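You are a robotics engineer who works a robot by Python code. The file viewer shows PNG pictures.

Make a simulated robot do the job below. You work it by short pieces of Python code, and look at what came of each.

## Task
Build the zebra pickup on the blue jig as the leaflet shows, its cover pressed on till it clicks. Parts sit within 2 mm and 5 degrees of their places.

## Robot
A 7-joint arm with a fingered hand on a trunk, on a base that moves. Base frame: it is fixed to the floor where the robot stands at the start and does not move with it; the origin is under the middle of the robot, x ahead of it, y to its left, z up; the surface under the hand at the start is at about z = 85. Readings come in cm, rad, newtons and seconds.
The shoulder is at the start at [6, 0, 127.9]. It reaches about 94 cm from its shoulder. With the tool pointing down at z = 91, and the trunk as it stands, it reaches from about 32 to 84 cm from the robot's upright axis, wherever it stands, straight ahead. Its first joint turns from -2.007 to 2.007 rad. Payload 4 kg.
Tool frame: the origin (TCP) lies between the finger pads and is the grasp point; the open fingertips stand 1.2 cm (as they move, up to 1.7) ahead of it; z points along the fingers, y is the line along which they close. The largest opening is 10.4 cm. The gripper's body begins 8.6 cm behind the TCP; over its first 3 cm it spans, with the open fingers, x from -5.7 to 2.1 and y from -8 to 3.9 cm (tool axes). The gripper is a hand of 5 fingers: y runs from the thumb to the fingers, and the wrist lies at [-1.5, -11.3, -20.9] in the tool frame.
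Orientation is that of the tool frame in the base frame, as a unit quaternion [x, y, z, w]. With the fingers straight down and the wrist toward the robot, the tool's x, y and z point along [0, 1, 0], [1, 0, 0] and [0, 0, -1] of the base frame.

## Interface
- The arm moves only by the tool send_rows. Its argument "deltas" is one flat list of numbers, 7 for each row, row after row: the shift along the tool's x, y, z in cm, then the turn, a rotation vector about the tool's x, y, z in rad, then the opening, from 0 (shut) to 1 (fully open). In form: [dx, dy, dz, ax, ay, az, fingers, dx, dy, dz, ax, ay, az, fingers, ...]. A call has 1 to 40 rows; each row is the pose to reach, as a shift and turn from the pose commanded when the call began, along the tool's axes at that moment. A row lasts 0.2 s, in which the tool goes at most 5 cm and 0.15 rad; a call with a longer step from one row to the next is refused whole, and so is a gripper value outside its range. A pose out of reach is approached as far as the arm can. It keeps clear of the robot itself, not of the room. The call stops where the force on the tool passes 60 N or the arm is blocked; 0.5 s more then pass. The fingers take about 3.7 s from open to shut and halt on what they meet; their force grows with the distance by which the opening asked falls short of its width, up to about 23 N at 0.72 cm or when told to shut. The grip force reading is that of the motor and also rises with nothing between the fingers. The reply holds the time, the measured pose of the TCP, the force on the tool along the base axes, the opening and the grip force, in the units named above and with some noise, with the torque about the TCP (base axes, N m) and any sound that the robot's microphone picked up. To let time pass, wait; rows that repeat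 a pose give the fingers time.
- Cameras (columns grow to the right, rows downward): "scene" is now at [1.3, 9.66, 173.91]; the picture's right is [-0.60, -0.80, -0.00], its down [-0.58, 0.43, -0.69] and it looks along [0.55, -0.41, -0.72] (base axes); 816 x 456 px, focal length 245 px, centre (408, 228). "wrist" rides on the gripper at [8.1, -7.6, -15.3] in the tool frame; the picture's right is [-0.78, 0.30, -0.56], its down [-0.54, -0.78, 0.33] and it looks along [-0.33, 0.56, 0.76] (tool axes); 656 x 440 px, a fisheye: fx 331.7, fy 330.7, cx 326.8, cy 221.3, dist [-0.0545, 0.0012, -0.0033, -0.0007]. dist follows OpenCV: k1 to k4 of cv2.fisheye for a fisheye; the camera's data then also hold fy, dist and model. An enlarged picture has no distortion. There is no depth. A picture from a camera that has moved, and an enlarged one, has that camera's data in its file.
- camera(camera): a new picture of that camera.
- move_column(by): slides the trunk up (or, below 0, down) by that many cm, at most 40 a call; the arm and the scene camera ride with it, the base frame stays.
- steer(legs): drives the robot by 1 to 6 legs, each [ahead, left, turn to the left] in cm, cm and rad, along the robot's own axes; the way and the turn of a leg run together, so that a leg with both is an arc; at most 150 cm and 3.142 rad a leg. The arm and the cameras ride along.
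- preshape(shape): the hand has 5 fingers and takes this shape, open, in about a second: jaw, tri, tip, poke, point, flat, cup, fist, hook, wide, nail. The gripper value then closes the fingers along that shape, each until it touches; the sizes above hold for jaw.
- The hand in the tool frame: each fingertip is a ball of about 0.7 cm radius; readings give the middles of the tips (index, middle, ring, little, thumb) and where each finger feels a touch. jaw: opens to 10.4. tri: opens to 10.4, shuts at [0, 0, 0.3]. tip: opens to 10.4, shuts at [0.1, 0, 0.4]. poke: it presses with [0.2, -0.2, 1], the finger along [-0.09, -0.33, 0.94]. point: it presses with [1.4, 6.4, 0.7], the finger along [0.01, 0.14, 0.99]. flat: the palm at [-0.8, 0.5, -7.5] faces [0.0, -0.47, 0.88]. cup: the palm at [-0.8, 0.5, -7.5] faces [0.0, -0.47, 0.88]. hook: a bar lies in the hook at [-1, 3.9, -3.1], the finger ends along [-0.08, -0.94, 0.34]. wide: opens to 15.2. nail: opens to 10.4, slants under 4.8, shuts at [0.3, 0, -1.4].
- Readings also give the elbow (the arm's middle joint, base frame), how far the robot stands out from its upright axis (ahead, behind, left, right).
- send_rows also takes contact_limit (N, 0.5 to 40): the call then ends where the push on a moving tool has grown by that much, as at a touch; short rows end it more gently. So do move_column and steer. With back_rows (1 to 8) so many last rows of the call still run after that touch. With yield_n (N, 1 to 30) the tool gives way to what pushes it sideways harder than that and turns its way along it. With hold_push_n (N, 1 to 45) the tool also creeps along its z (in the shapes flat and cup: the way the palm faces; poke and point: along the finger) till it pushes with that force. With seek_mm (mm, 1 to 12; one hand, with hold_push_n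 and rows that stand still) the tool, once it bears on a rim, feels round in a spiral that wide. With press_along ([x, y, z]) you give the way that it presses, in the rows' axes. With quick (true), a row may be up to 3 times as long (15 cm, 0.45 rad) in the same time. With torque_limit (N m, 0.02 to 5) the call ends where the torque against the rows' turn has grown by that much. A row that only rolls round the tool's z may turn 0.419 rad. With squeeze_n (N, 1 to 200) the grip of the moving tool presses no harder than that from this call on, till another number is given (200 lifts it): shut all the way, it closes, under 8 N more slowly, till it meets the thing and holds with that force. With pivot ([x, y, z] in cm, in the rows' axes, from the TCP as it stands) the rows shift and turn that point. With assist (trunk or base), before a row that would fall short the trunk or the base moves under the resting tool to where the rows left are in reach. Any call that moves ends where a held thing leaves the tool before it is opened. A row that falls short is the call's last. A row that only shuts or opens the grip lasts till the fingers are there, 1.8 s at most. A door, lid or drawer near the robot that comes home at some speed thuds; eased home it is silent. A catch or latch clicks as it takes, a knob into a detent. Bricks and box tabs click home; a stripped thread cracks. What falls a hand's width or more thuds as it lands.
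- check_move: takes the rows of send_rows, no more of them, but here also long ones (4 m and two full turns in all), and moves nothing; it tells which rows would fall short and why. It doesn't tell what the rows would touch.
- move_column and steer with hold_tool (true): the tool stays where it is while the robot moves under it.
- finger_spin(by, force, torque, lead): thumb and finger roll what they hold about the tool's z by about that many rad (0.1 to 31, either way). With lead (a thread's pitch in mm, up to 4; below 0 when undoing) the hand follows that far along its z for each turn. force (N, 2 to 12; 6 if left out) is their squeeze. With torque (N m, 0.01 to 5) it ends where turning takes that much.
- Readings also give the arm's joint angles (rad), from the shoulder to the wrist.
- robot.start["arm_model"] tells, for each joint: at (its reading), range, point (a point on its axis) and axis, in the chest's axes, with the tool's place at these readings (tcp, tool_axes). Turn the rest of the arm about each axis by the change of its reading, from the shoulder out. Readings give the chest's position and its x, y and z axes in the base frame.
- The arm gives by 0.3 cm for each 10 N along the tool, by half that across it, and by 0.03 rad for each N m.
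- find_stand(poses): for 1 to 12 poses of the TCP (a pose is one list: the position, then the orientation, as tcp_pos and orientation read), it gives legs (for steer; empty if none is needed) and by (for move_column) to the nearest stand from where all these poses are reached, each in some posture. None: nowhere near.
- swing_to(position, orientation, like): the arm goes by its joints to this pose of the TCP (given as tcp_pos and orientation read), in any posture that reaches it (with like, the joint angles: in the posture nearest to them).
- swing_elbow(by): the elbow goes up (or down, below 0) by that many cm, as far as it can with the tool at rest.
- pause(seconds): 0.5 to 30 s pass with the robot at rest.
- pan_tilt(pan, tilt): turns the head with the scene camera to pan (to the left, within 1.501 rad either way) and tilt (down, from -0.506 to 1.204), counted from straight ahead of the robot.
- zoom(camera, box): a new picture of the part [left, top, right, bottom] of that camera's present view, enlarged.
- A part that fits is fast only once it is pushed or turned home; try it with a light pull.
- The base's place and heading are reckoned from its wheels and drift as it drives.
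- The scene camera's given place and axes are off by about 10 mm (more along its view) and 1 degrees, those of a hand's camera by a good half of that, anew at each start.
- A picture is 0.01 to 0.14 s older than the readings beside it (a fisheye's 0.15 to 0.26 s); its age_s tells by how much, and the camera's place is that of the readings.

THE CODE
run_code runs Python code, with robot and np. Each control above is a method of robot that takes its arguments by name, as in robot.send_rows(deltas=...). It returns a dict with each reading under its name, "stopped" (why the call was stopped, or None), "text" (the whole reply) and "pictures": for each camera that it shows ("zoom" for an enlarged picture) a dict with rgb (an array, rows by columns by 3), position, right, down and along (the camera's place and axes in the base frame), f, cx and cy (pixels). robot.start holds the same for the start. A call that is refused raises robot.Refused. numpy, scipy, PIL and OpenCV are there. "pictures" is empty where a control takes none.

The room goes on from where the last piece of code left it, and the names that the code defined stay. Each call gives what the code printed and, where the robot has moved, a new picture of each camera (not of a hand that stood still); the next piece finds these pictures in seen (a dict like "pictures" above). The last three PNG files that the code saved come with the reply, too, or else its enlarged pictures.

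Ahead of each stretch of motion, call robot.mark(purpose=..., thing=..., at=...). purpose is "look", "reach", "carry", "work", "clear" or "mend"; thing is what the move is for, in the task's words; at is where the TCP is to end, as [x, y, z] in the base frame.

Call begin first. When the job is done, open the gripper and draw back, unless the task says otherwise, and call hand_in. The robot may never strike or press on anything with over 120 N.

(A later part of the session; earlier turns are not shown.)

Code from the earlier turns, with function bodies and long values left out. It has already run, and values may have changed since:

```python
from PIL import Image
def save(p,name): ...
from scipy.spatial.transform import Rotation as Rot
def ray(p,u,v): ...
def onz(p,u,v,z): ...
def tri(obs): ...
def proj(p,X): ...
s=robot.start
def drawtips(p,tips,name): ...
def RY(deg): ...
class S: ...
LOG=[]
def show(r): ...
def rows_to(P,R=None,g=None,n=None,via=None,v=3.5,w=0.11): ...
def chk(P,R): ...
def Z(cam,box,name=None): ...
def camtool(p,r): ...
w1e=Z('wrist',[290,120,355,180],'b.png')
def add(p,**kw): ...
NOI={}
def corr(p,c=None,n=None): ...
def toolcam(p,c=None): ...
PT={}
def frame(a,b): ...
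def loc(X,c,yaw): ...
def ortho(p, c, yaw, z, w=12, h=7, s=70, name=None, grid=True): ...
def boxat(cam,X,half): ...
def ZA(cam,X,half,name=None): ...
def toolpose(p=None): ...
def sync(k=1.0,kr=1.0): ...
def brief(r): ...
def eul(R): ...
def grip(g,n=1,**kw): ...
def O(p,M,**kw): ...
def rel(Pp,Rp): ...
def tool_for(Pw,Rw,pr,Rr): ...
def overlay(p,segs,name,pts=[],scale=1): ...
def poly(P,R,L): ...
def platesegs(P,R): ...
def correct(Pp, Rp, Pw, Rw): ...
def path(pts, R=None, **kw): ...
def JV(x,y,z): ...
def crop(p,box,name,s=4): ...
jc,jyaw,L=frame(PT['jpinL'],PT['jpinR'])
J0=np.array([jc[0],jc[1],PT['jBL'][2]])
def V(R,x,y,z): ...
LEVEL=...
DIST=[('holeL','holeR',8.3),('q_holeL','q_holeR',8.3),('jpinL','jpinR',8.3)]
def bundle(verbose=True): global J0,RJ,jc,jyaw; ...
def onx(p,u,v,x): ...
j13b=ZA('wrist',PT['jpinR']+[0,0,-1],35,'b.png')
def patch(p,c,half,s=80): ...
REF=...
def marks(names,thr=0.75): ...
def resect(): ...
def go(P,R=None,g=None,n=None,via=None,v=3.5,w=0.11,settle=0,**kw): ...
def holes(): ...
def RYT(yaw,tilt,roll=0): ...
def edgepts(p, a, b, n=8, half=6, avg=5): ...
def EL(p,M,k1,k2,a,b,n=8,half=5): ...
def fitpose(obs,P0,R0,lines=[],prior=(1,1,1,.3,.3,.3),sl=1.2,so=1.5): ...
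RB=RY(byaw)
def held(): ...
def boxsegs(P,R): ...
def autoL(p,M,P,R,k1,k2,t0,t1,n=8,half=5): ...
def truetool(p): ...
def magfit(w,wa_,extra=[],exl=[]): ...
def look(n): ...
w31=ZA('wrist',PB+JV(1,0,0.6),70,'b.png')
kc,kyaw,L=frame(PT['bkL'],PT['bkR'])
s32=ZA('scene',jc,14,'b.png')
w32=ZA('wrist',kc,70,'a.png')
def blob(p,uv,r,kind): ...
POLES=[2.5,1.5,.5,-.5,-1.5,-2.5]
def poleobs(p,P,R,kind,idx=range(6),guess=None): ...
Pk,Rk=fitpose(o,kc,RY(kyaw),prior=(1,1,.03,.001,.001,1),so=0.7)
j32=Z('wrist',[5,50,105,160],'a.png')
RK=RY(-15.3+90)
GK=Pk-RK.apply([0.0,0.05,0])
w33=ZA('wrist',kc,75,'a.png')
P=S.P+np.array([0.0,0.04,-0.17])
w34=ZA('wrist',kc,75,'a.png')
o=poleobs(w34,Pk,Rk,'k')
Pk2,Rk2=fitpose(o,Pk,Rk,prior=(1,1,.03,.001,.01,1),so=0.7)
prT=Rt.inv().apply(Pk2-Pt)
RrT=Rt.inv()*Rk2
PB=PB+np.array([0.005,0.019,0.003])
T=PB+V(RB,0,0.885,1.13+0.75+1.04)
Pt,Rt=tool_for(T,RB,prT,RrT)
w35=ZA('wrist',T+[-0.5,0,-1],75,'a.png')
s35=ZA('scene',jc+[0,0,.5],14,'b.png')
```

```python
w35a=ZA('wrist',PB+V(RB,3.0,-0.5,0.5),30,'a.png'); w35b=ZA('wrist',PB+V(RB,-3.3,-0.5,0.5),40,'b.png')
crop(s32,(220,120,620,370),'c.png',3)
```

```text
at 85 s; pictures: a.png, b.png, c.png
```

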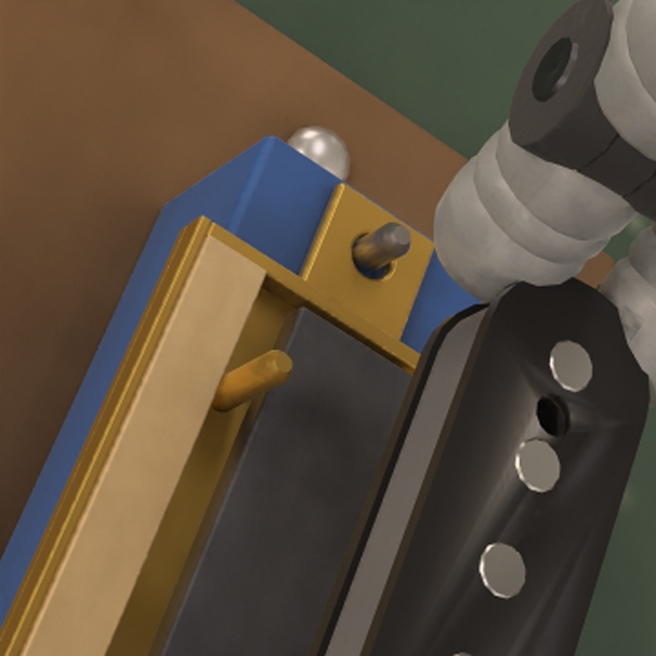

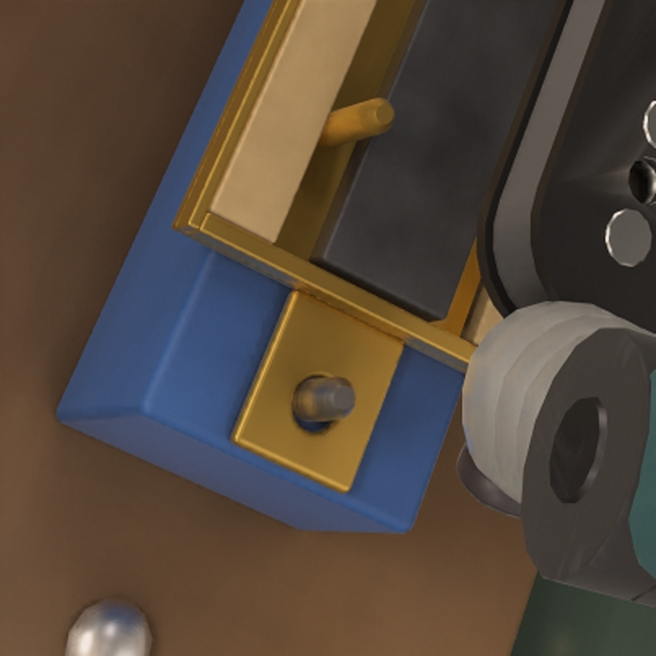

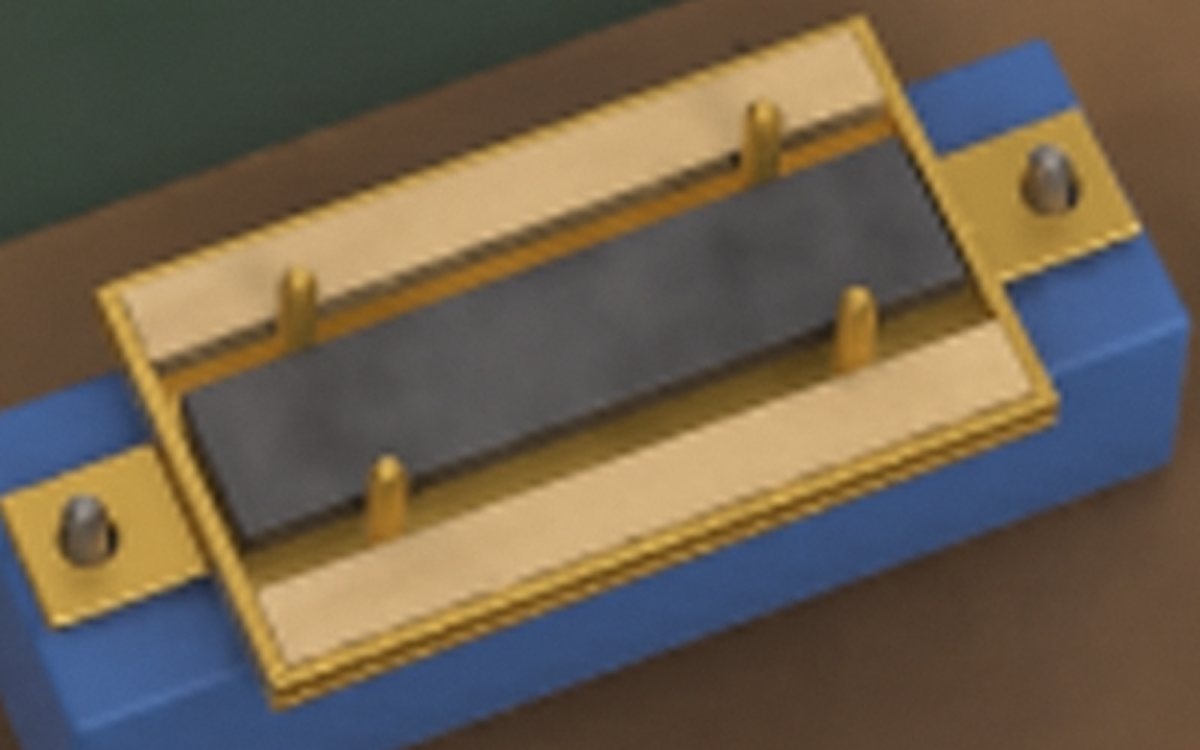

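```python
add(w35a,jpinL=(401,235),A_pFL=(283,361),jFL=(273,135),A_rFL=(204,215),A_eFL=(343,182))
add(w35b,jpinR=(340,398),A_pFR=(385,114),jBR=(410,535),jFRb=(55,416),A_eFR=(232,439),A_eBR=(349,493),screwR=(109,643))
add(s35,screwL=(161,385),screwR=(638,210),jpinL=(246,292),jpinR=(567,177),A_pFL=(346,281),A_pFR=(503,223))
add(s32,A_pBL=(220+298/3,120+275/3),A_pBR=(220+764/3,120+108/3),A_pFL=(220+388/3,120+463/3),A_pFR=(220+859/3,120+293/3),screwL=(164,382),screwR=(643,206),A_eFL=(220+53/3,120+630/3),A_eFR=(220+1146/3,120+228/3),A_eBR=(220+1078/3,120+106/3))
add(j32,A_pFR=(199,524),A_pFL=(316,481),A_pBR=(266,563),A_pBL=(369,515),jpinR=(166,589),jpinL=(391,491))
add(w31,A_pBL=(303,193),A_pFL=(263,311),jpinL=(115,179),jBL=(91,93),bs1=(18,25),A_eFL=(41,213))
marks(['tspot','ts1','bs3','bs2','spot4'])
LEVEL+=[['A_pFL','A_pFR','A_pBL','A_pBR'],['A_eFL','A_eFR','A_eBR']]
DIST+=[('A_pFL','A_pFR',4.0),('A_pBL','A_pBR',4.0),('bkL','bkR',4.0),('crL','crR',4.0)]
bundle(False)
for k in PT:
    if k.startswith('A_'): print(k,loc(PT[k],J0,jyaw))
PB=sum(PT['A_p'+k] for k in('FL','FR','BL','BR'))/4; ptop=PB[2]; PB[2]=PT['A_eFL'][2]
byaw=(frame(PT['A_pFL'],PT['A_pFR'])[1]+frame(PT['A_eFL'],PT['A_eFR'])[1]*2)/3; RB=RY(byaw); print(PB,ptop,byaw,frame(PT['A_pFL'],PT['A_pFR'])[1],frame(PT['A_pBL'],PT['A_pBR'])[1])
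print(NOI[('scene',len(LOG))])
```

```text
tspot no match 0.43
ts1 0.97 [-0.134  0.021] | bs3 0.94 [-0.134  0.024] | bs2 0.97 [-0.144  0.051] | spot4 out

cost 98.90536087784933 wrist [-0.12  -0.532 -0.669] [0.41  0.628 0.246] scene [-0.061  0.18   1.375] [0.752 0.08  0.52 ]
  res jFL wrist 15 [-0.801  3.963]
  res jFL wrist 26 [ 0.981 -4.238]
  res jFRb wrist 0 [-3.43   0.995]
('wrist', 43) [0.027 0.005 0.039] [ 0.021 -0.019  0.021]
('wrist', 44) [ 0.106 -0.021  0.022] [-0.02  -0.029  0.004]
jig [ 37.189 -22.755  89.121] -15.59034116436232 88.37702271938348 table 84.91525714234716 tray 85.52737270182223 board 86.13286974829009
A_pFL [ 1.977 -0.876  1.349]
A_eFL [ 4.669 -0.563  0.145]
A_pFR [-2.025 -0.854  1.345]
A_eFR [-4.705 -0.561  0.149]
A_eBR [-4.701  0.638  0.147]
A_pBL [1.994 0.904 1.344]
A_pBR [-2.007  0.924  1.345]
[ 37.208 -22.776  88.522] 89.7228235352514 -15.477080390907924 -15.275054117351505 -15.303554531225762
[-0.001  0.    -0.    -0.    -0.    -0.   ]
at 85 s; pictures: 495_zoom.png, 496_zoom.png, 497_zoom.png
```

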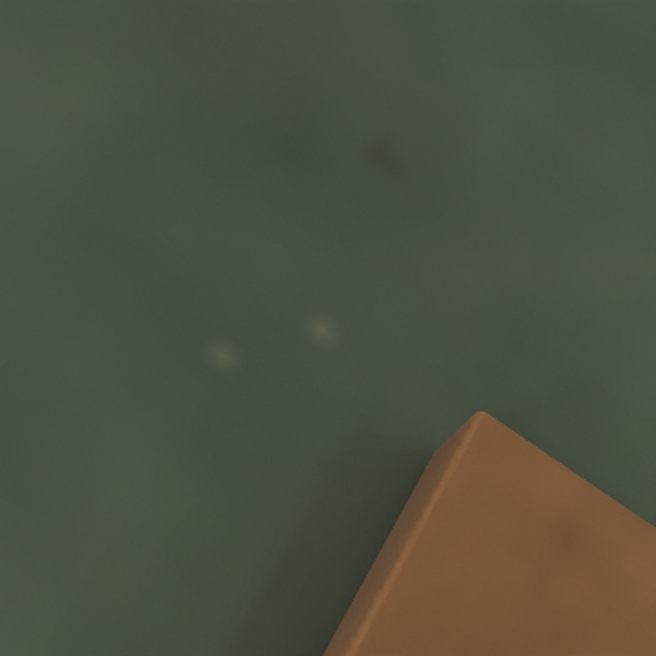

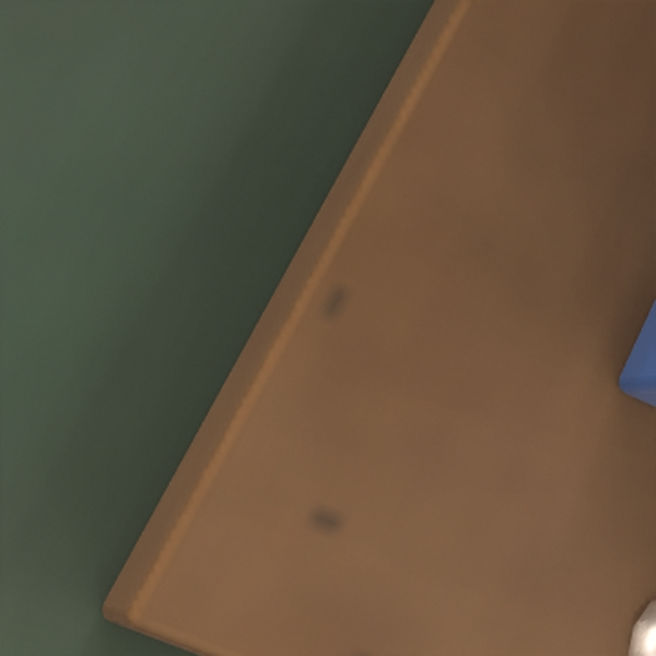

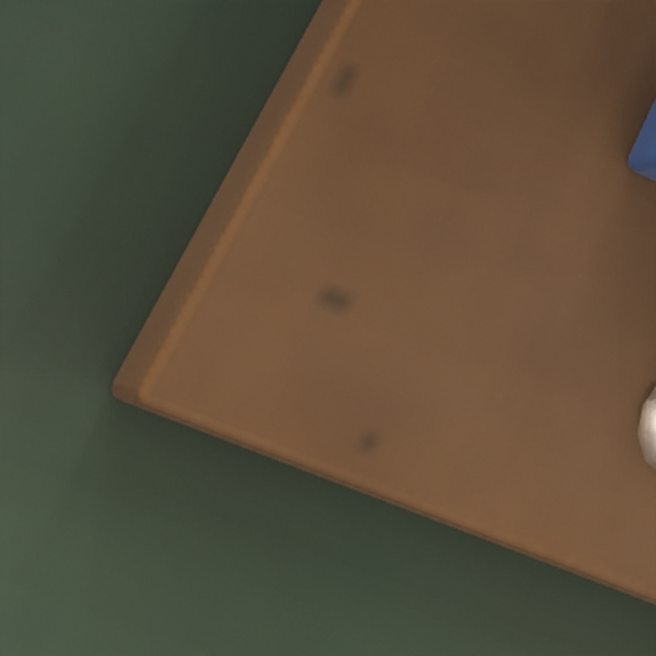

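```python
byaw=-15.4; RB=RY(byaw)
BM={'tBL':(2.4,.878,0),'tBR':(-2.4,.878,0),'bFL':(2.4,-.878,1.04),'bFR':(-2.4,-.878,1.04),'hL':(2,0,1.04),'hR':(-2,0,1.04)}
def bobfit(w,s,P,R,kind,sidx=range(1,6),prior=(.3,.3,.1,.1,.1,.1),widx=range(6)):
    o=poleobs(w,P,R,kind,widx)
    P,R=fitpose([(p,m,c+.5) for p,m,c in o],P,R,prior=(.3,.3,.03,.003,.02,.1),so=0.7)
    if s is not None: o+=poleobs(s,P,R,kind,sidx)
    o=[(p,m,c+.5) for p,m,c in o]
    ln=autoL(w,BM,P,R,'tBL','tBR',.1,.85,6,4)+autoL(w,BM,P,R,'bFL','bFR',.1,.9,6,3)
    ln=[(p,a,b,c+.5) for p,a,b,c in ln]
    return fitpose(o,P,R,lines=ln,prior=prior,so=0.7,sl=0.7)
print('on tray'); bobfit(w33,None,Pk,Rk,'k')
Pt,Rt=truetool(w35); P=Pt+Rt.apply(prT); R=Rt*RrT; print('pred',loc(P,PB,byaw),np.degrees((RB.inv()*R).as_rotvec()))
Pq,Rq=bobfit(w35,s35,P,R,'k')
def pinerr(P,R,side):
    e=np.array([loc(P+R.apply(BM[k]),PB+V(RB,x,side*0.888,1.2),byaw) for k,x in(('hL',2),('hR',-2))]); print('  holes',e[0],e[1],'rot',np.degrees((RB.inv()*R).as_rotvec())); return e
e=pinerr(Pq,Rq,1)
def stad(P,R,z):
    a=np.linspace(-np.pi/2,np.pi/2,9); L=[(2.425+.878*np.cos(t),.878*np.sin(t),z) for t in a]+[(-2.425-.878*np.cos(t),-.878*np.sin(t),z) for t in a]; return poly(P,R,L)
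overlay(w35,stad(Pq,Rq,0)+stad(Pq,Rq,1.04),'a.png',pts=[Pq+Rq.apply([x,0,0]) for x in POLES]+[PT['A_p'+k] for k in('FL','FR')],scale=1.5)
```

```text
on tray
[373.9 163.5] 0.84 [355.4 216. ] 0.94 [337.3 273. ] 0.91 [317.7 333.1] 0.94 [297.7 397.3] 1.07 [275.  463.4] 1.0 
pose [ 57.44  -29.517  86.574] euler [ -0.076  -0.    -15.431] rel(x,y,z deg) [ 0.    -0.075  0.07 ] sd [0.02  0.01  0.029] [0.172 0.446 0.288] 
 res [-0.7 -0.5  0.8  0.9  0.3  0.2  0.2 -0.2 -0.8 -1.2  0.1  0.7]
pose [ 57.44  -29.517  86.576] euler [ -0.079  -1.714 -15.485] rel(x,y,z deg) [-1.714 -0.004  0.056] sd [0.031 0.015 0.046] [0.639 0.526 0.279] 
 res [-0.5 -0.4  0.9  1.   0.3  0.2  0.3 -0.2 -0.9 -1.3  0.   0.6 -0.1 -0.2 -0.  -0.   0.   0.1 -0.  -0.  -0.   0.   0.1  0.1]
pred [-0.041  0.827  2.983] [ 0.075 -0.097 -0.063]
[431.4 147.7] 0.84 [412.5 199. ] 0.98 [395.1 255.2] 0.9 [375.5 314.5] 0.95 [355.1 377.3] 1.03 [332.6 442.9] 0.99 
pose [ 38.    -23.056  91.505] euler [ -0.238   0.074 -15.837] rel(x,y,z deg) [ 0.    -0.141  0.5  ] sd [0.02  0.01  0.029] [0.172 0.445 0.288] 
 res [-0.6 -0.7  1.4  1.1 -0.   0.3 -0.  -0.3 -0.4 -0.7  0.1  0.4]
[343.4 173.1] 1.06 [382.8 158.5] 0.95 [422.4 144.4] 0.86 [461.4 130.8] 0.86 [500.3 117.1] 0.83 
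pose [ 37.924 -23.086  91.602] euler [ -0.923  -2.571 -16.231] rel(x,y,z deg) [-2.641 -0.694  0.42 ] sd [0.009 0.005 0.016] [0.755 0.421 0.215] 
 res [-1.5 -0.7  0.5  0.9 -1.  -0.1 -1.1 -0.7 -1.7 -1.  -1.4  0.4 -1.  -4.9 -0.6 -3.9 -0.7 -3.6 -0.3 -4.  -0.  -4.1  0.1  0.1  0.1  0.1  0.2  0.2  0.1 -3.8  0.2
  0.3  0.  -0.3]
  holes [-0.126 -0.039  0.809] [-0.125 -0.1    0.873] rot [-2.564 -0.942  0.852]
at 85 s; pictures: a.png
```

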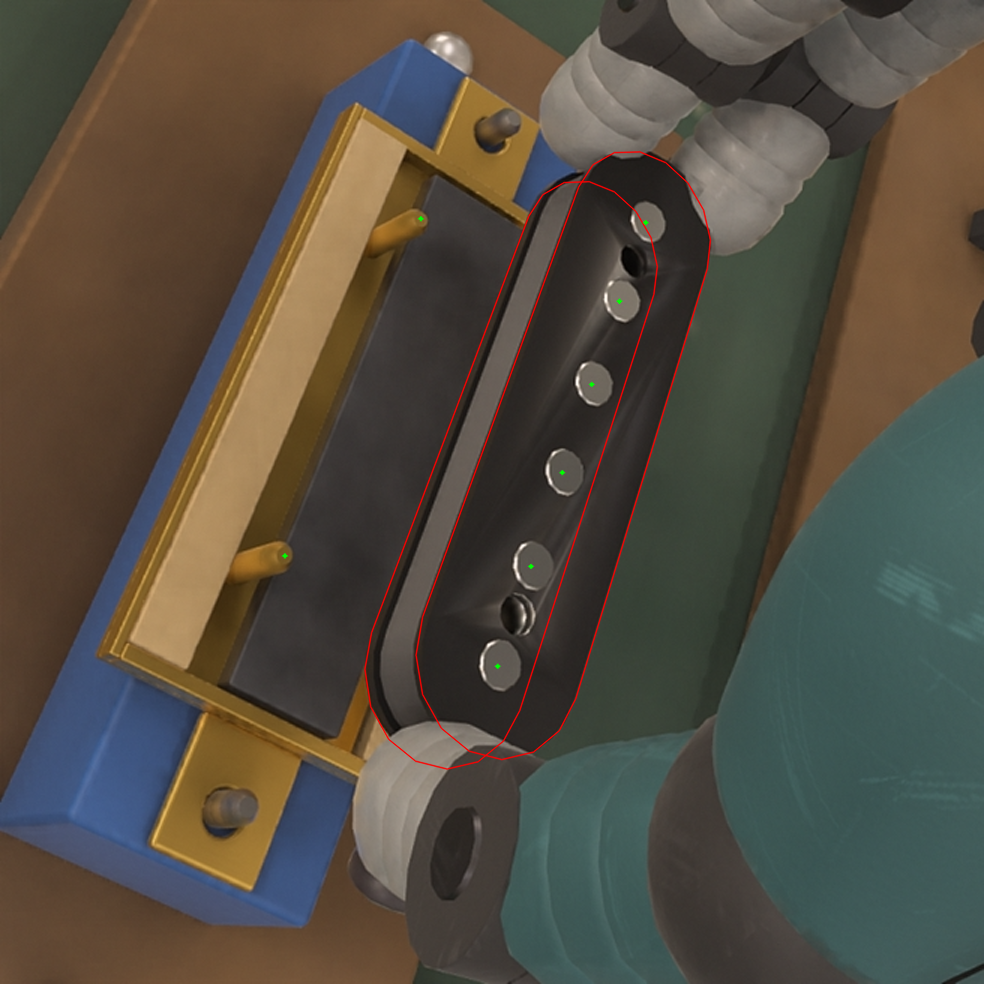

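```python
for k in ('bFL','bFR','hL','hR'): BM[k]=BM[k][:2]+(1.0,)
Pt,Rt=truetool(w35)
Pq=PB+V(RB,-0.11,0.80,3.06); Rq=RB*Rot.from_rotvec(np.radians([-0.8,-0.7,0.75]))
prT=Rt.inv().apply(Pq-Pt); RrT=Rt.inv()*Rq; print(prT)
Pt,Rt=tool_for(PB+V(RB,0,0.888,1.2+0.22+1.0),RB,prT,RrT)
r=go(Pt,Rt,n=4,settle=3,contact_limit=2.5)
def corner_track(p,rp,k,z=None,h=0.25):
    pass
def look2(kind,side):
    global w,s,Pq,Rq,e
    marks(['ts1','bs3','bs2','screwR','A_eFR','A_eFL','A_pFL','A_pFR'][:8 if side>0 else 6]); resect()
    w=ZA('wrist',PB+V(RB,0,side*0.5,1.5),75,'a.png'); s=ZA('scene',jc+[0,0,.5],14,'b.png')
    Pt,Rt=truetool(w); P=Pt+Rt.apply(prT); R=Rt*RrT; print('pred'); pinerr(P,R,side)
    Pq,Rq=bobfit(w,s,P,R,kind); e=pinerr(Pq,Rq,side)
REF.update({'screwR':(w35b,.3),'A_eFR':(w35b,.25),'A_eFL':(w35a,.25),'A_pFL':(w35a,.16),'A_pFR':(w35b,.16)})
REF['screwR']=(j13b,.5)
look2('k',1)
```

```text
[0.012 0.093 0.122]
t: 86.6; tcp_pos: [37.91, -23.13, 91.08]; ft_force: [0.3, 0.3, -1.1]; mean force: [0.03, -0.28, 0.05]; wrist_torque: [-0.01, -0.01, 0.01]; opening: 5.94; finger_force: 5.8; fingertips: [[0.82, 3.67, 0.44], [-0.89, 3.61, 0.38], [-2.47, -0.42, -6.49], [-3.69, -0.51, -7.15], [0.1, -3.82, 0.34]]; touch: [[0.6, 3.25, 0.4], [-0.61, 3.21, 0.46], -, -, [0.09, -3.19, 0.2]]; joints allow a turn about the tool's z of: [6.283, -2.094]
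  cmd [ 38.053 -23.106  91.063] is [ 37.817 -23.128  91.113] err [-0.237 -0.021  0.05 ] euler [ 1.098 -0.484 75.559] stopped None
ts1 0.97 [-0.018  0.098] | bs3 0.96 [-0.026  0.054] | bs2 0.98 [-0.026  0.052] | screwR 0.9 [-0.028  0.013] | A_eFR 0.99 [-0.007  0.044] | A_eFL 0.98 [0.027 0.077] | A_pFL 0.99 [0.004 0.071] | A_pFR 0.99 [-0.002  0.053] | 
cam offset [ 0.021 -0.036 -0.086] [-0.033 -0.073  0.079] {'screwR': (1.6, -3.4), 'ts1': (1.2, 0.3), 'bs2': (-0.7, 1.2), 'bs3': (-0.3, 0.6), 'A_pFL': (0.5, 0.2), 'A_eFL': (-1.2, -0.5), 'A_pFR': (0.0, -0.1), 'A_eFR': (-0.5, 0.1)}
pred
  holes [-0.108 -0.198  0.187] [-0.108 -0.174  0.199] rot [ 0.228 -0.173 -0.333]
[423.2 160.9] 0.83 [404.5 213.3] 0.94 [386.6 269.2] 0.88 [367.1 328.9] 0.92 [346.2 392.1] 1.0 [323.7 458.3] 0.97 
pose [ 37.868 -23.054  90.914] euler [ -0.188   0.229 -15.059] rel(x,y,z deg) [ 0.    -0.016 -0.008] sd [0.019 0.011 0.029] [0.172 0.395 0.245] 
 res [-0.6 -0.2  1.1  0.3  0.1  0.3 -0.1 -0.3 -0.3 -0.6  0.1  0.5]
[342.1 188.4] 1.06 [380.7 173. ] 0.9 [419.5 159.2] 0.87 [458.2 145. ] 0.84 [496.6 130.5] 0.82 
pose [ 37.899 -23.039  90.866] euler [  0.121  -3.417 -14.86 ] rel(x,y,z deg) [-3.646  0.314 -0.197] sd [0.008 0.005 0.013] [0.638 0.36  0.197] 
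 res [-0.8 -0.2  0.9  0.5 -0.   0.5 -0.2 -0.1 -0.2 -0.5  0.3  0.6 -0.5  0.3  0.2  1.6  0.2  0.9  0.1  0.8  0.1  1.2  1.7  1.7  1.9  2.1  2.2  2.3 -1.1 -1.  -0.8
 -0.7 -0.6 -0.4]
  holes [-0.068 -0.112  0.149] [-0.068 -0.073  0.141] rot [-3.416  0.137 -0.543]
at 87 s; pictures: scene, wrist, a.png, b.png
```

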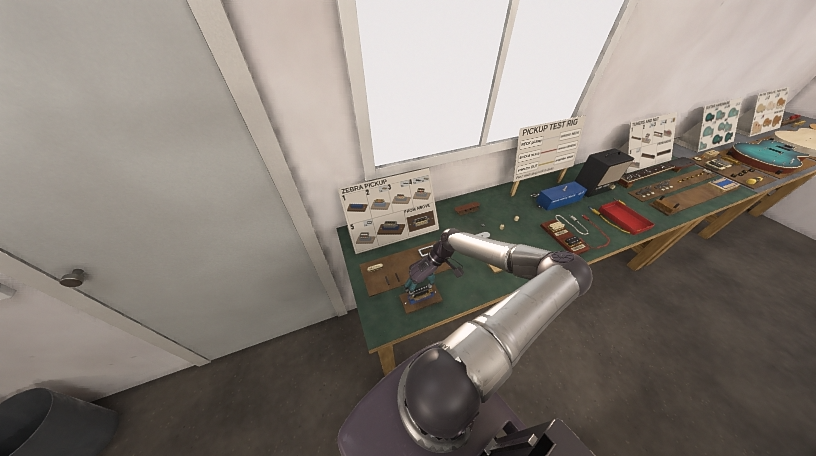

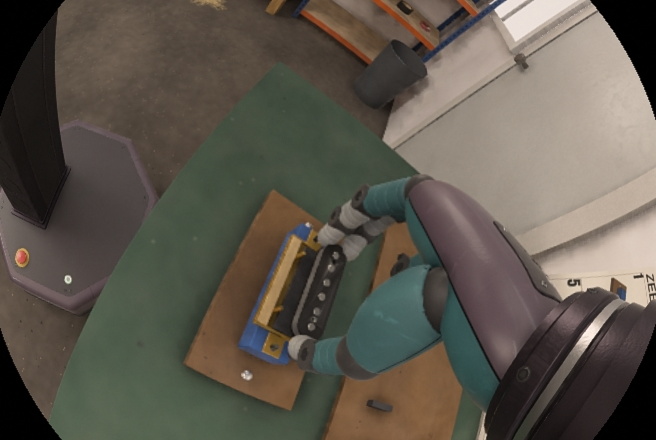

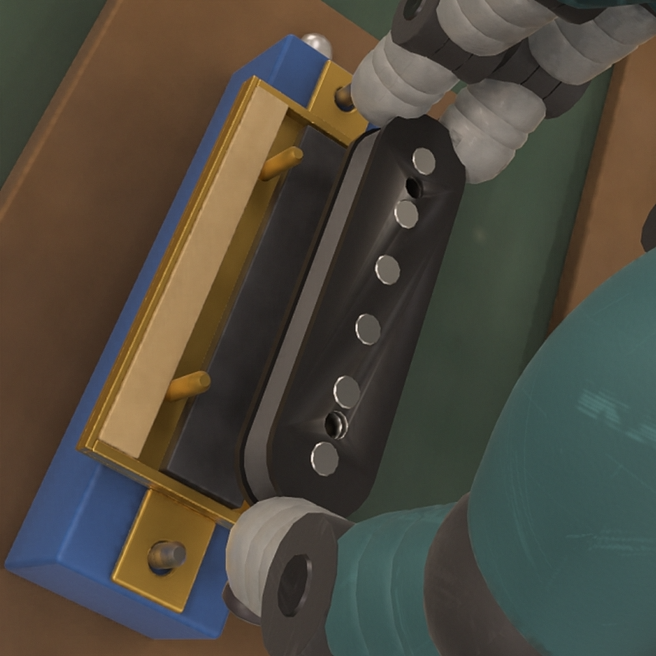

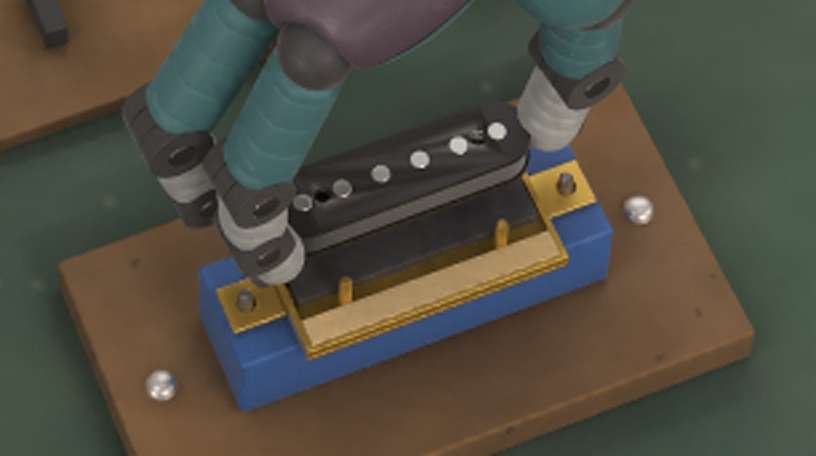

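```python
w36,s36=w,s
kc,kyaw,L=frame(PT['bkL'],PT['bkR']); print(kc,kyaw, PT['spot2'][2])
for p in (w32,w33,w1e):
    q=corr(p); R=RY(kyaw)
    o=poleobs(p,kc,R,'k')
    print('poles at top z',np.mean([loc(onz(q,*(c+.5),kc[2]),kc,kyaw)-[m[0],0,0] for _,m,c in o],0))
    print('back',np.mean([loc(onz(q,*(c+.5),kc[2]),kc,kyaw) for *_,c in autoL(p,BM,kc,R,'tBL','tBR',.1,.85,6,4)],0),'front bottom',np.mean([loc(onz(q,*(c+.5),PT['spot2'][2]),kc,kyaw) for *_,c in autoL(p,BM,kc,R,'bFL','bFR',.1,.9,6,5)],0), 'cam',loc(q['position'],kc,kyaw))
```

```text
[ 57.454 -29.503  86.568] -15.352152753218721 85.52315962329996
[394.2 163.4] 0.93 [374.5 214.7] 1.01 [354.8 269.3] 0.98 [333.7 326.8] 0.97 [311.2 387.6] 1.05 [287.7 450.9] 1.04 
poles at top z [-0.001  0.002  0.   ]
back [0.075 0.89  0.   ] front bottom [-0.036 -0.861 -1.044] cam [-7.504 -8.731 19.189]
[373.9 163.5] 0.84 [355.4 216. ] 0.94 [337.3 273. ] 0.92 [317.7 333.1] 0.94 [297.7 397.3] 1.07 [275.  463.4] 1.0 
poles at top z [-0.005  0.006  0.   ]
back [0.068 0.89  0.   ] front bottom [-0.042 -0.861 -1.044] cam [-7.761 -8.716 16.276]
[225. 234.] 0.7 [273.3 276.5] 0.93 [325.4 314.6] 0.69 [374.2 353.4] 0.7 [421.9 392.6] 0.74 [469.2 429.8] 0.66 
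poles at top z [-0.014  0.005  0.   ]
back [0.121 0.894 0.   ] front bottom [-0.002 -0.863 -1.044] cam [  8.34  -28.462  26.178]
at 87 s; pictures: none, as the robot has not moved
```

```python
BM={'tBL':(2.4,.876,0),'tBR':(-2.4,.876,0),'bFL':(2.4,-.876,1.044),'bFR':(-2.4,-.876,1.044),'hL':(2,0,1.044),'hR':(-2,0,1.044)}
def poleobs(p,P,R,kind,idx=range(6),guess=None):
    q=corr(p); out=[]
    for i in idx:
        m=np.array([POLES[i],-0.012 if p['cam']=='wrist' else 0.0,0]); X=P+R.apply(m); uv=proj(q,X) if guess is None else np.array(guess[i],float)
        r=0.215*p['f']/((X-q['position'])@q['along'])
        c,a=blob(p,uv,r,kind); out.append((p,m,c))
    return out
Pq,Rq=bobfit(w36,s36,Pq,RB,'k'); e=pinerr(Pq,Rq,1)
print([proj(corr(s36),PT[k]) for k in('A_pFL','A_pFR','screwL','screwR')])
```

```text
pose [ 37.921 -23.035  90.867] euler [  0.265  -0.001 -14.822] rel(x,y,z deg) [ 0.     0.265 -0.578] sd [0.019 0.011 0.029] [0.172 0.404 0.246] 
 res [-0.6 -0.3  1.1  0.4  0.1  0.4 -0.2 -0.2 -0.3 -0.7  0.2  0.3]
pose [ 37.905 -23.042  90.886] euler [  0.065  -3.962 -14.849] rel(x,y,z deg) [-3.96  -0.201  0.016] sd [0.008 0.005 0.013] [0.604 0.364 0.195] 
 res [-1.3 -0.3  0.5  0.4 -0.4  0.4 -0.5 -0.2 -0.5 -0.6  0.   0.5 -0.6 -0.1  0.1  1.2  0.1  0.4 -0.1  0.3 -0.1  0.7  3.2  3.3  3.5  3.8  4.   4.2 -1.  -0.9 -0.8
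 -0.7 -0.6 -0.4]
  holes [-0.07  -0.092  0.124] [-0.07  -0.054  0.12 ] rot [-3.961  0.084 -0.553]
[array([346.04 , 280.308]), array([502.127, 222.767]), array([161.608, 385.363]), array([638.243, 210.192])]
at 87 s; pictures: none, as the robot has not moved
```

```python
wz=ZA('wrist',Pq+[0,0,-.4],45)
q=corr(wz); im=(255*(wz['rgb']/255.)**0.55).astype(np.uint8); wz2=dict(wz); wz2['rgb']=im
Rq0=RYT(byaw+0.55,0)
overlay(wz2,stad(Pq,Rq0,0)+stad(Pq,Rq0,1.044),'a.png',pts=[Pq+Rq.apply([x,0,0]) for x in POLES],scale=2)
Image.fromarray(im).resize((1312,1312),Image.BICUBIC).save('b.png')
```

```text
at 87 s; pictures: a.png, b.png
```

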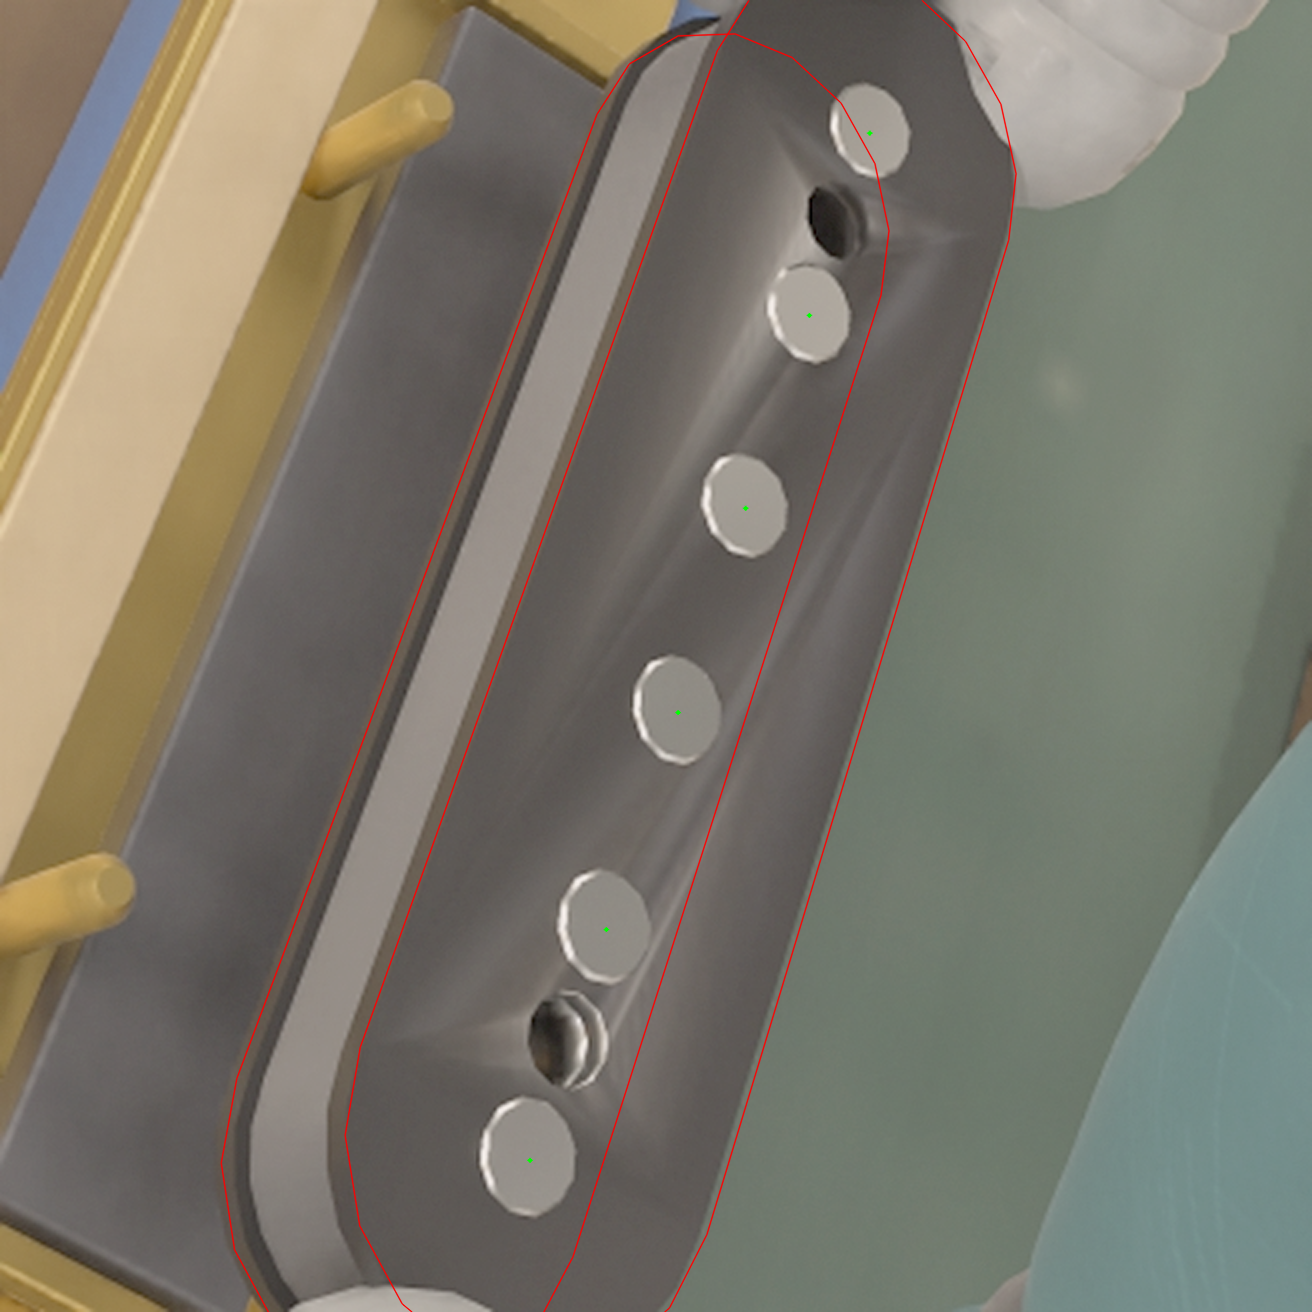

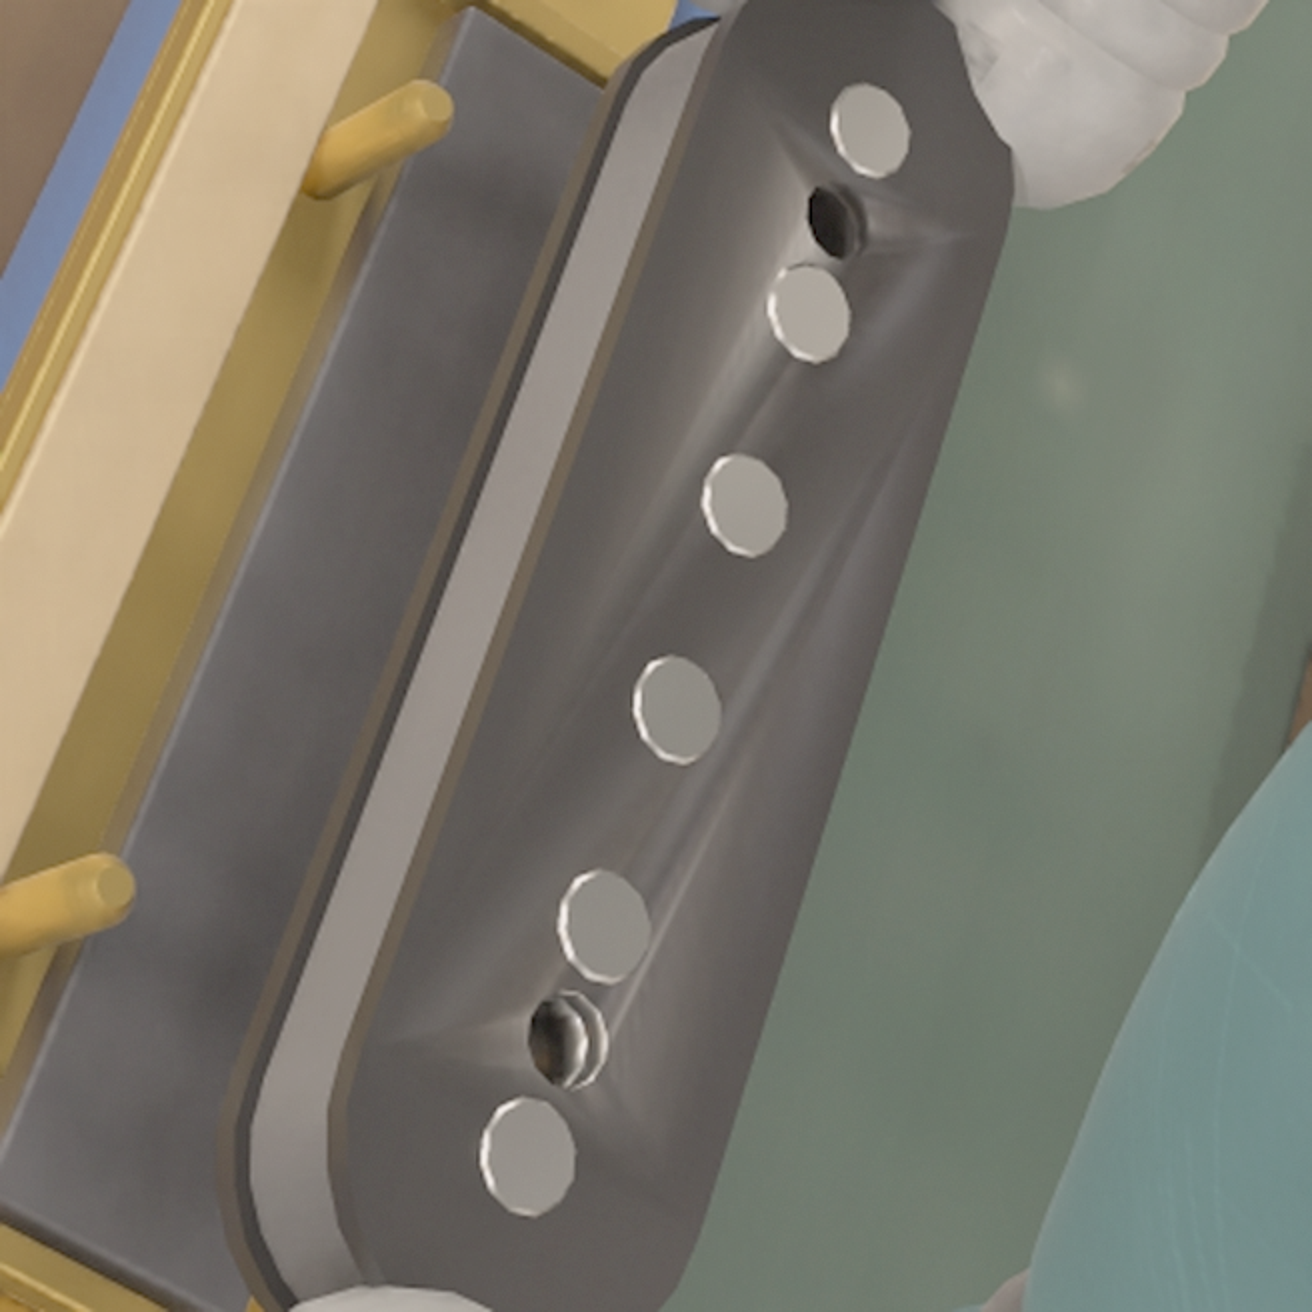

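```python
Pq=Pq+V(RB,0,-0.012,0); Rq=RYT(byaw+0.5,0,0.3)
Pt,Rt=truetool(w36); prT=Rt.inv().apply(Pq-Pt); RrT=Rt.inv()*Rq
import io,contextlib
def quiet(f,*a,**k):
    with contextlib.redirect_stdout(io.StringIO()): return f(*a,**k)
MK=['ts1','bs3','bs2','A_eFR','A_eFL','A_pFL','A_pFR']
def look3(kind,side,sidx=range(2,6),widx=range(6)):
    global w,s,Pq,Rq,e
    quiet(marks,MK); resect()
    w=ZA('wrist',PB+V(RB,0,side*0.5,1.5),75,'a.png'); s=ZA('scene',jc+[0,0,.5],14,'b.png')
    Pt,Rt=truetool(w); P=Pt+Rt.apply(prT); R=Rt*RrT; print('rigid',end=''); e0=pinerr(P,R,side)
    o=[(p,m,c+.5) for p,m,c in poleobs(w,P,R,kind,widx)]
    print('  wrist pole res',np.round([proj(corr(p),P+R.apply(m))-c for p,m,c in o],1).tolist())
    o2=[(p,m,c+.5) for p,m,c in poleobs(s,P,R,kind,sidx)]
    q=corr(s); print('  scene minus rigid',np.mean([loc(onz(q,*c,(P+R.apply(m))[2]),P+R.apply(m),byaw) for p,m,c in o2],0))
    Pq,Rq=quiet(fitpose,o+o2,P,R,prior=(.3,.3,.1,.002,.1,.1),so=.7); print('fit  ',end=''); e=pinerr(Pq,Rq,side)
    return e0,e
r=go(S.P+V(RB,0.04,0.10,0.03),Rot.from_euler('z',-0.35,degrees=True)*S.R,n=2,settle=3,contact_limit=2.5)
e0,e=look3('k',1)
```

```text
t: 87.8; tcp_pos: [38.1, -23.21, 91.14]; ft_force: [-0.3, 0.1, 1.2]; mean force: [-0.11, -0.09, -0.51]; wrist_torque: [0.03, -0.04, 0.01]; opening: 6.08; finger_force: 5.4; fingertips: [[0.82, 3.67, 0.44], [-0.89, 3.61, 0.38], [-2.47, -0.42, -6.49], [-3.69, -0.51, -7.15], [-0.04, -3.72, 0.3]]; touch: [[0.64, 3.19, 0.44], [-0.65, 3.27, 0.37], -, -, [0.04, -3.22, 0.37]]; joints allow a turn about the tool's z of: [6.283, -2.094]
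  cmd [ 38.16  -23.094  91.093] is [ 37.922 -23.241  91.172] err [-0.238 -0.147  0.079] euler [ 0.674 -0.269 75.148] stopped None
cam offset [ 0.022  0.007 -0.092] [-0.017 -0.063 -0.05 ] {'ts1': (1.5, 0.1), 'bs2': (0.4, -0.1), 'bs3': (-0.4, 1.3), 'A_pFL': (0.5, 0.6), 'A_eFL': (-1.2, -0.6), 'A_pFR': (-0.4, -0.3), 'A_eFR': (-0.1, -0.7)}
rigid  holes [-0.131 -0.016  0.166] [-0.131 -0.019  0.18 ] rot [-0.112 -0.197  0.043]
  wrist pole res [[-1.6, -0.4], [-0.6, -0.4], [-2.3, -1.1], [-3.0, -2.0], [-3.3, -2.5], [-4.3, -2.2]]
  scene minus rigid [0.028 0.062 0.   ]
fit    holes [-0.105  0.02   0.151] [-0.104  0.078  0.127] rot [-0.111  0.336 -0.839]
at 88 s; pictures: scene, wrist, a.png, b.png
```

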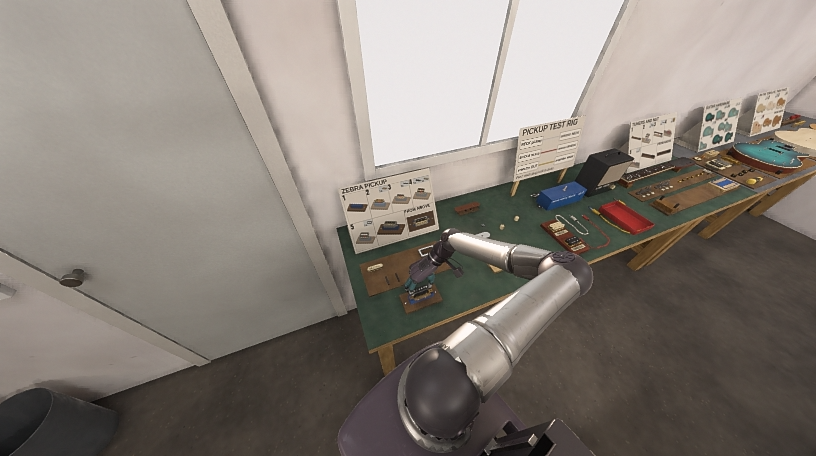

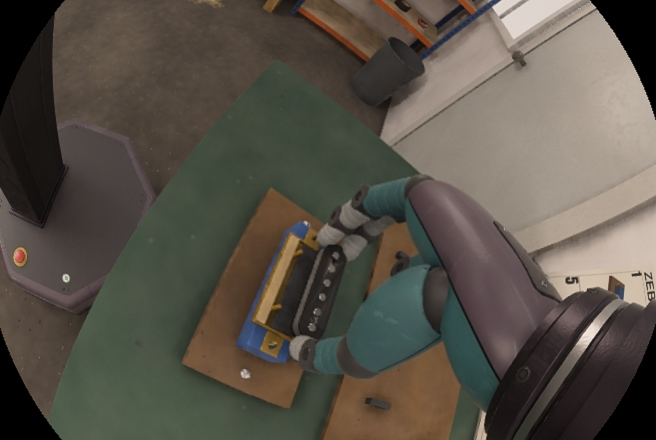

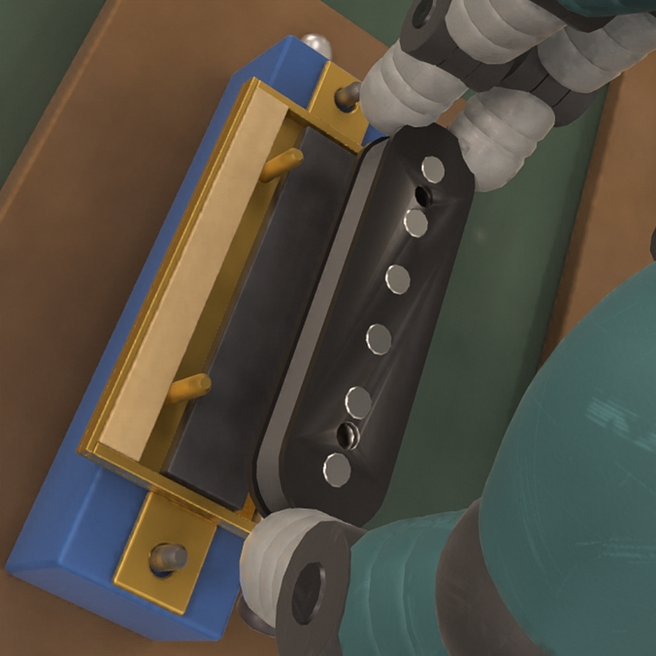

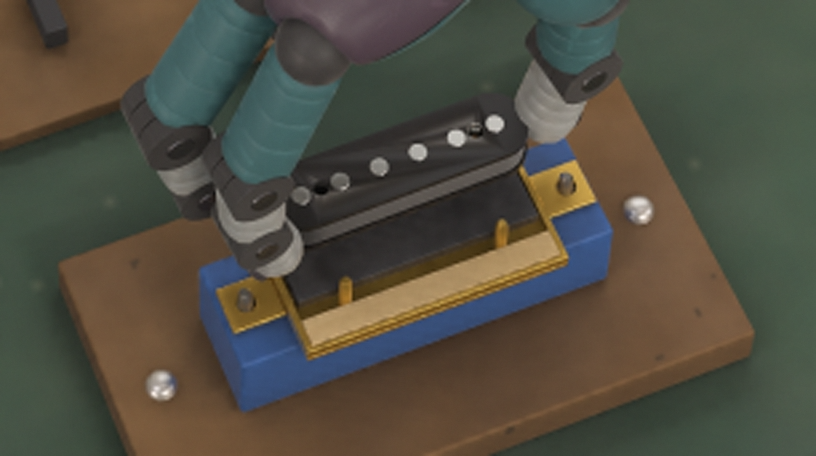

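```python
Pt,Rt=truetool(w); prT=Rt.inv().apply(Pq-Pt); RrT=Rt.inv()*Rq
pr,Rr=rel(Pq,Rq)
def rep(side):
    Pt,Rt=toolpose(); return pinerr(Pt+Rt.apply(pr),Rt*Rr,side)
r=go(S.P+V(RB,0.08,-0.04,-0.03),Rot.from_euler('z',-0.7,degrees=True)*S.R,n=2,contact_limit=2.5); e=rep(1)
if np.linalg.norm(e[:,:2],axis=1).max()<0.075:
    m=e.mean(0)
    r=go(S.P+V(RB,-m[0]*.5,-m[1]*.5,-0.42),n=4,settle=1,contact_limit=2); e=rep(1)
e0,e=look3('k',1)
```

```text
t: 88.6; tcp_pos: [38.05, -22.93, 91.14]; ft_force: [0.1, -0.9, -0.1]; wrist_torque: [0.01, -0.01, 0.0]; opening: 5.87; finger_force: 6.0; fingertips: [[0.82, 3.67, 0.44], [-0.89, 3.61, 0.38], [-2.47, -0.42, -6.49], [-3.69, -0.51, -7.15], [-0.01, -3.7, 0.27]]; touch: [[0.56, 3.13, 0.37], [-0.6, 3.2, 0.39], -, -, [0.04, -3.18, 0.32]]; joints allow a turn about the tool's z of: [6.283, -2.094]
  cmd [ 38.143 -23.007  91.063] is [ 37.984 -22.931  91.007] err [-0.159  0.076 -0.057] euler [ 0.738 -0.294 74.552] stopped None
  holes [ 0.211  0.017 -0.014] [ 0.211  0.034 -0.039] rot [-0.048  0.36  -0.243]
cam offset [ 0.02  -0.259  0.013] [-0.057 -0.076  0.059] {'ts1': (1.2, -0.4), 'bs2': (0.6, 0.3), 'bs3': (-0.1, 1.0), 'A_pFL': (0.3, 0.5), 'A_eFL': (-1.3, -0.9), 'A_pFR': (-0.3, -0.2), 'A_eFR': (-0.3, -0.3)}
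rigid  holes [-0.04   0.075  0.088] [-0.04   0.099  0.065] rot [-0.072  0.325 -0.351]
  wrist pole res [[-0.3, 0.0], [0.9, 1.3], [-0.1, 0.6], [-0.1, 0.2], [-0.1, 0.2], [-0.0, 0.9]]
  scene minus rigid [ 0.121 -0.076  0.   ]
fit    holes [ 0.038  0.119 -0.006] [ 0.039  0.166 -0.087] rot [-0.07   1.163 -0.684]
at 89 s; pictures: scene, wrist, a.png, b.png
```

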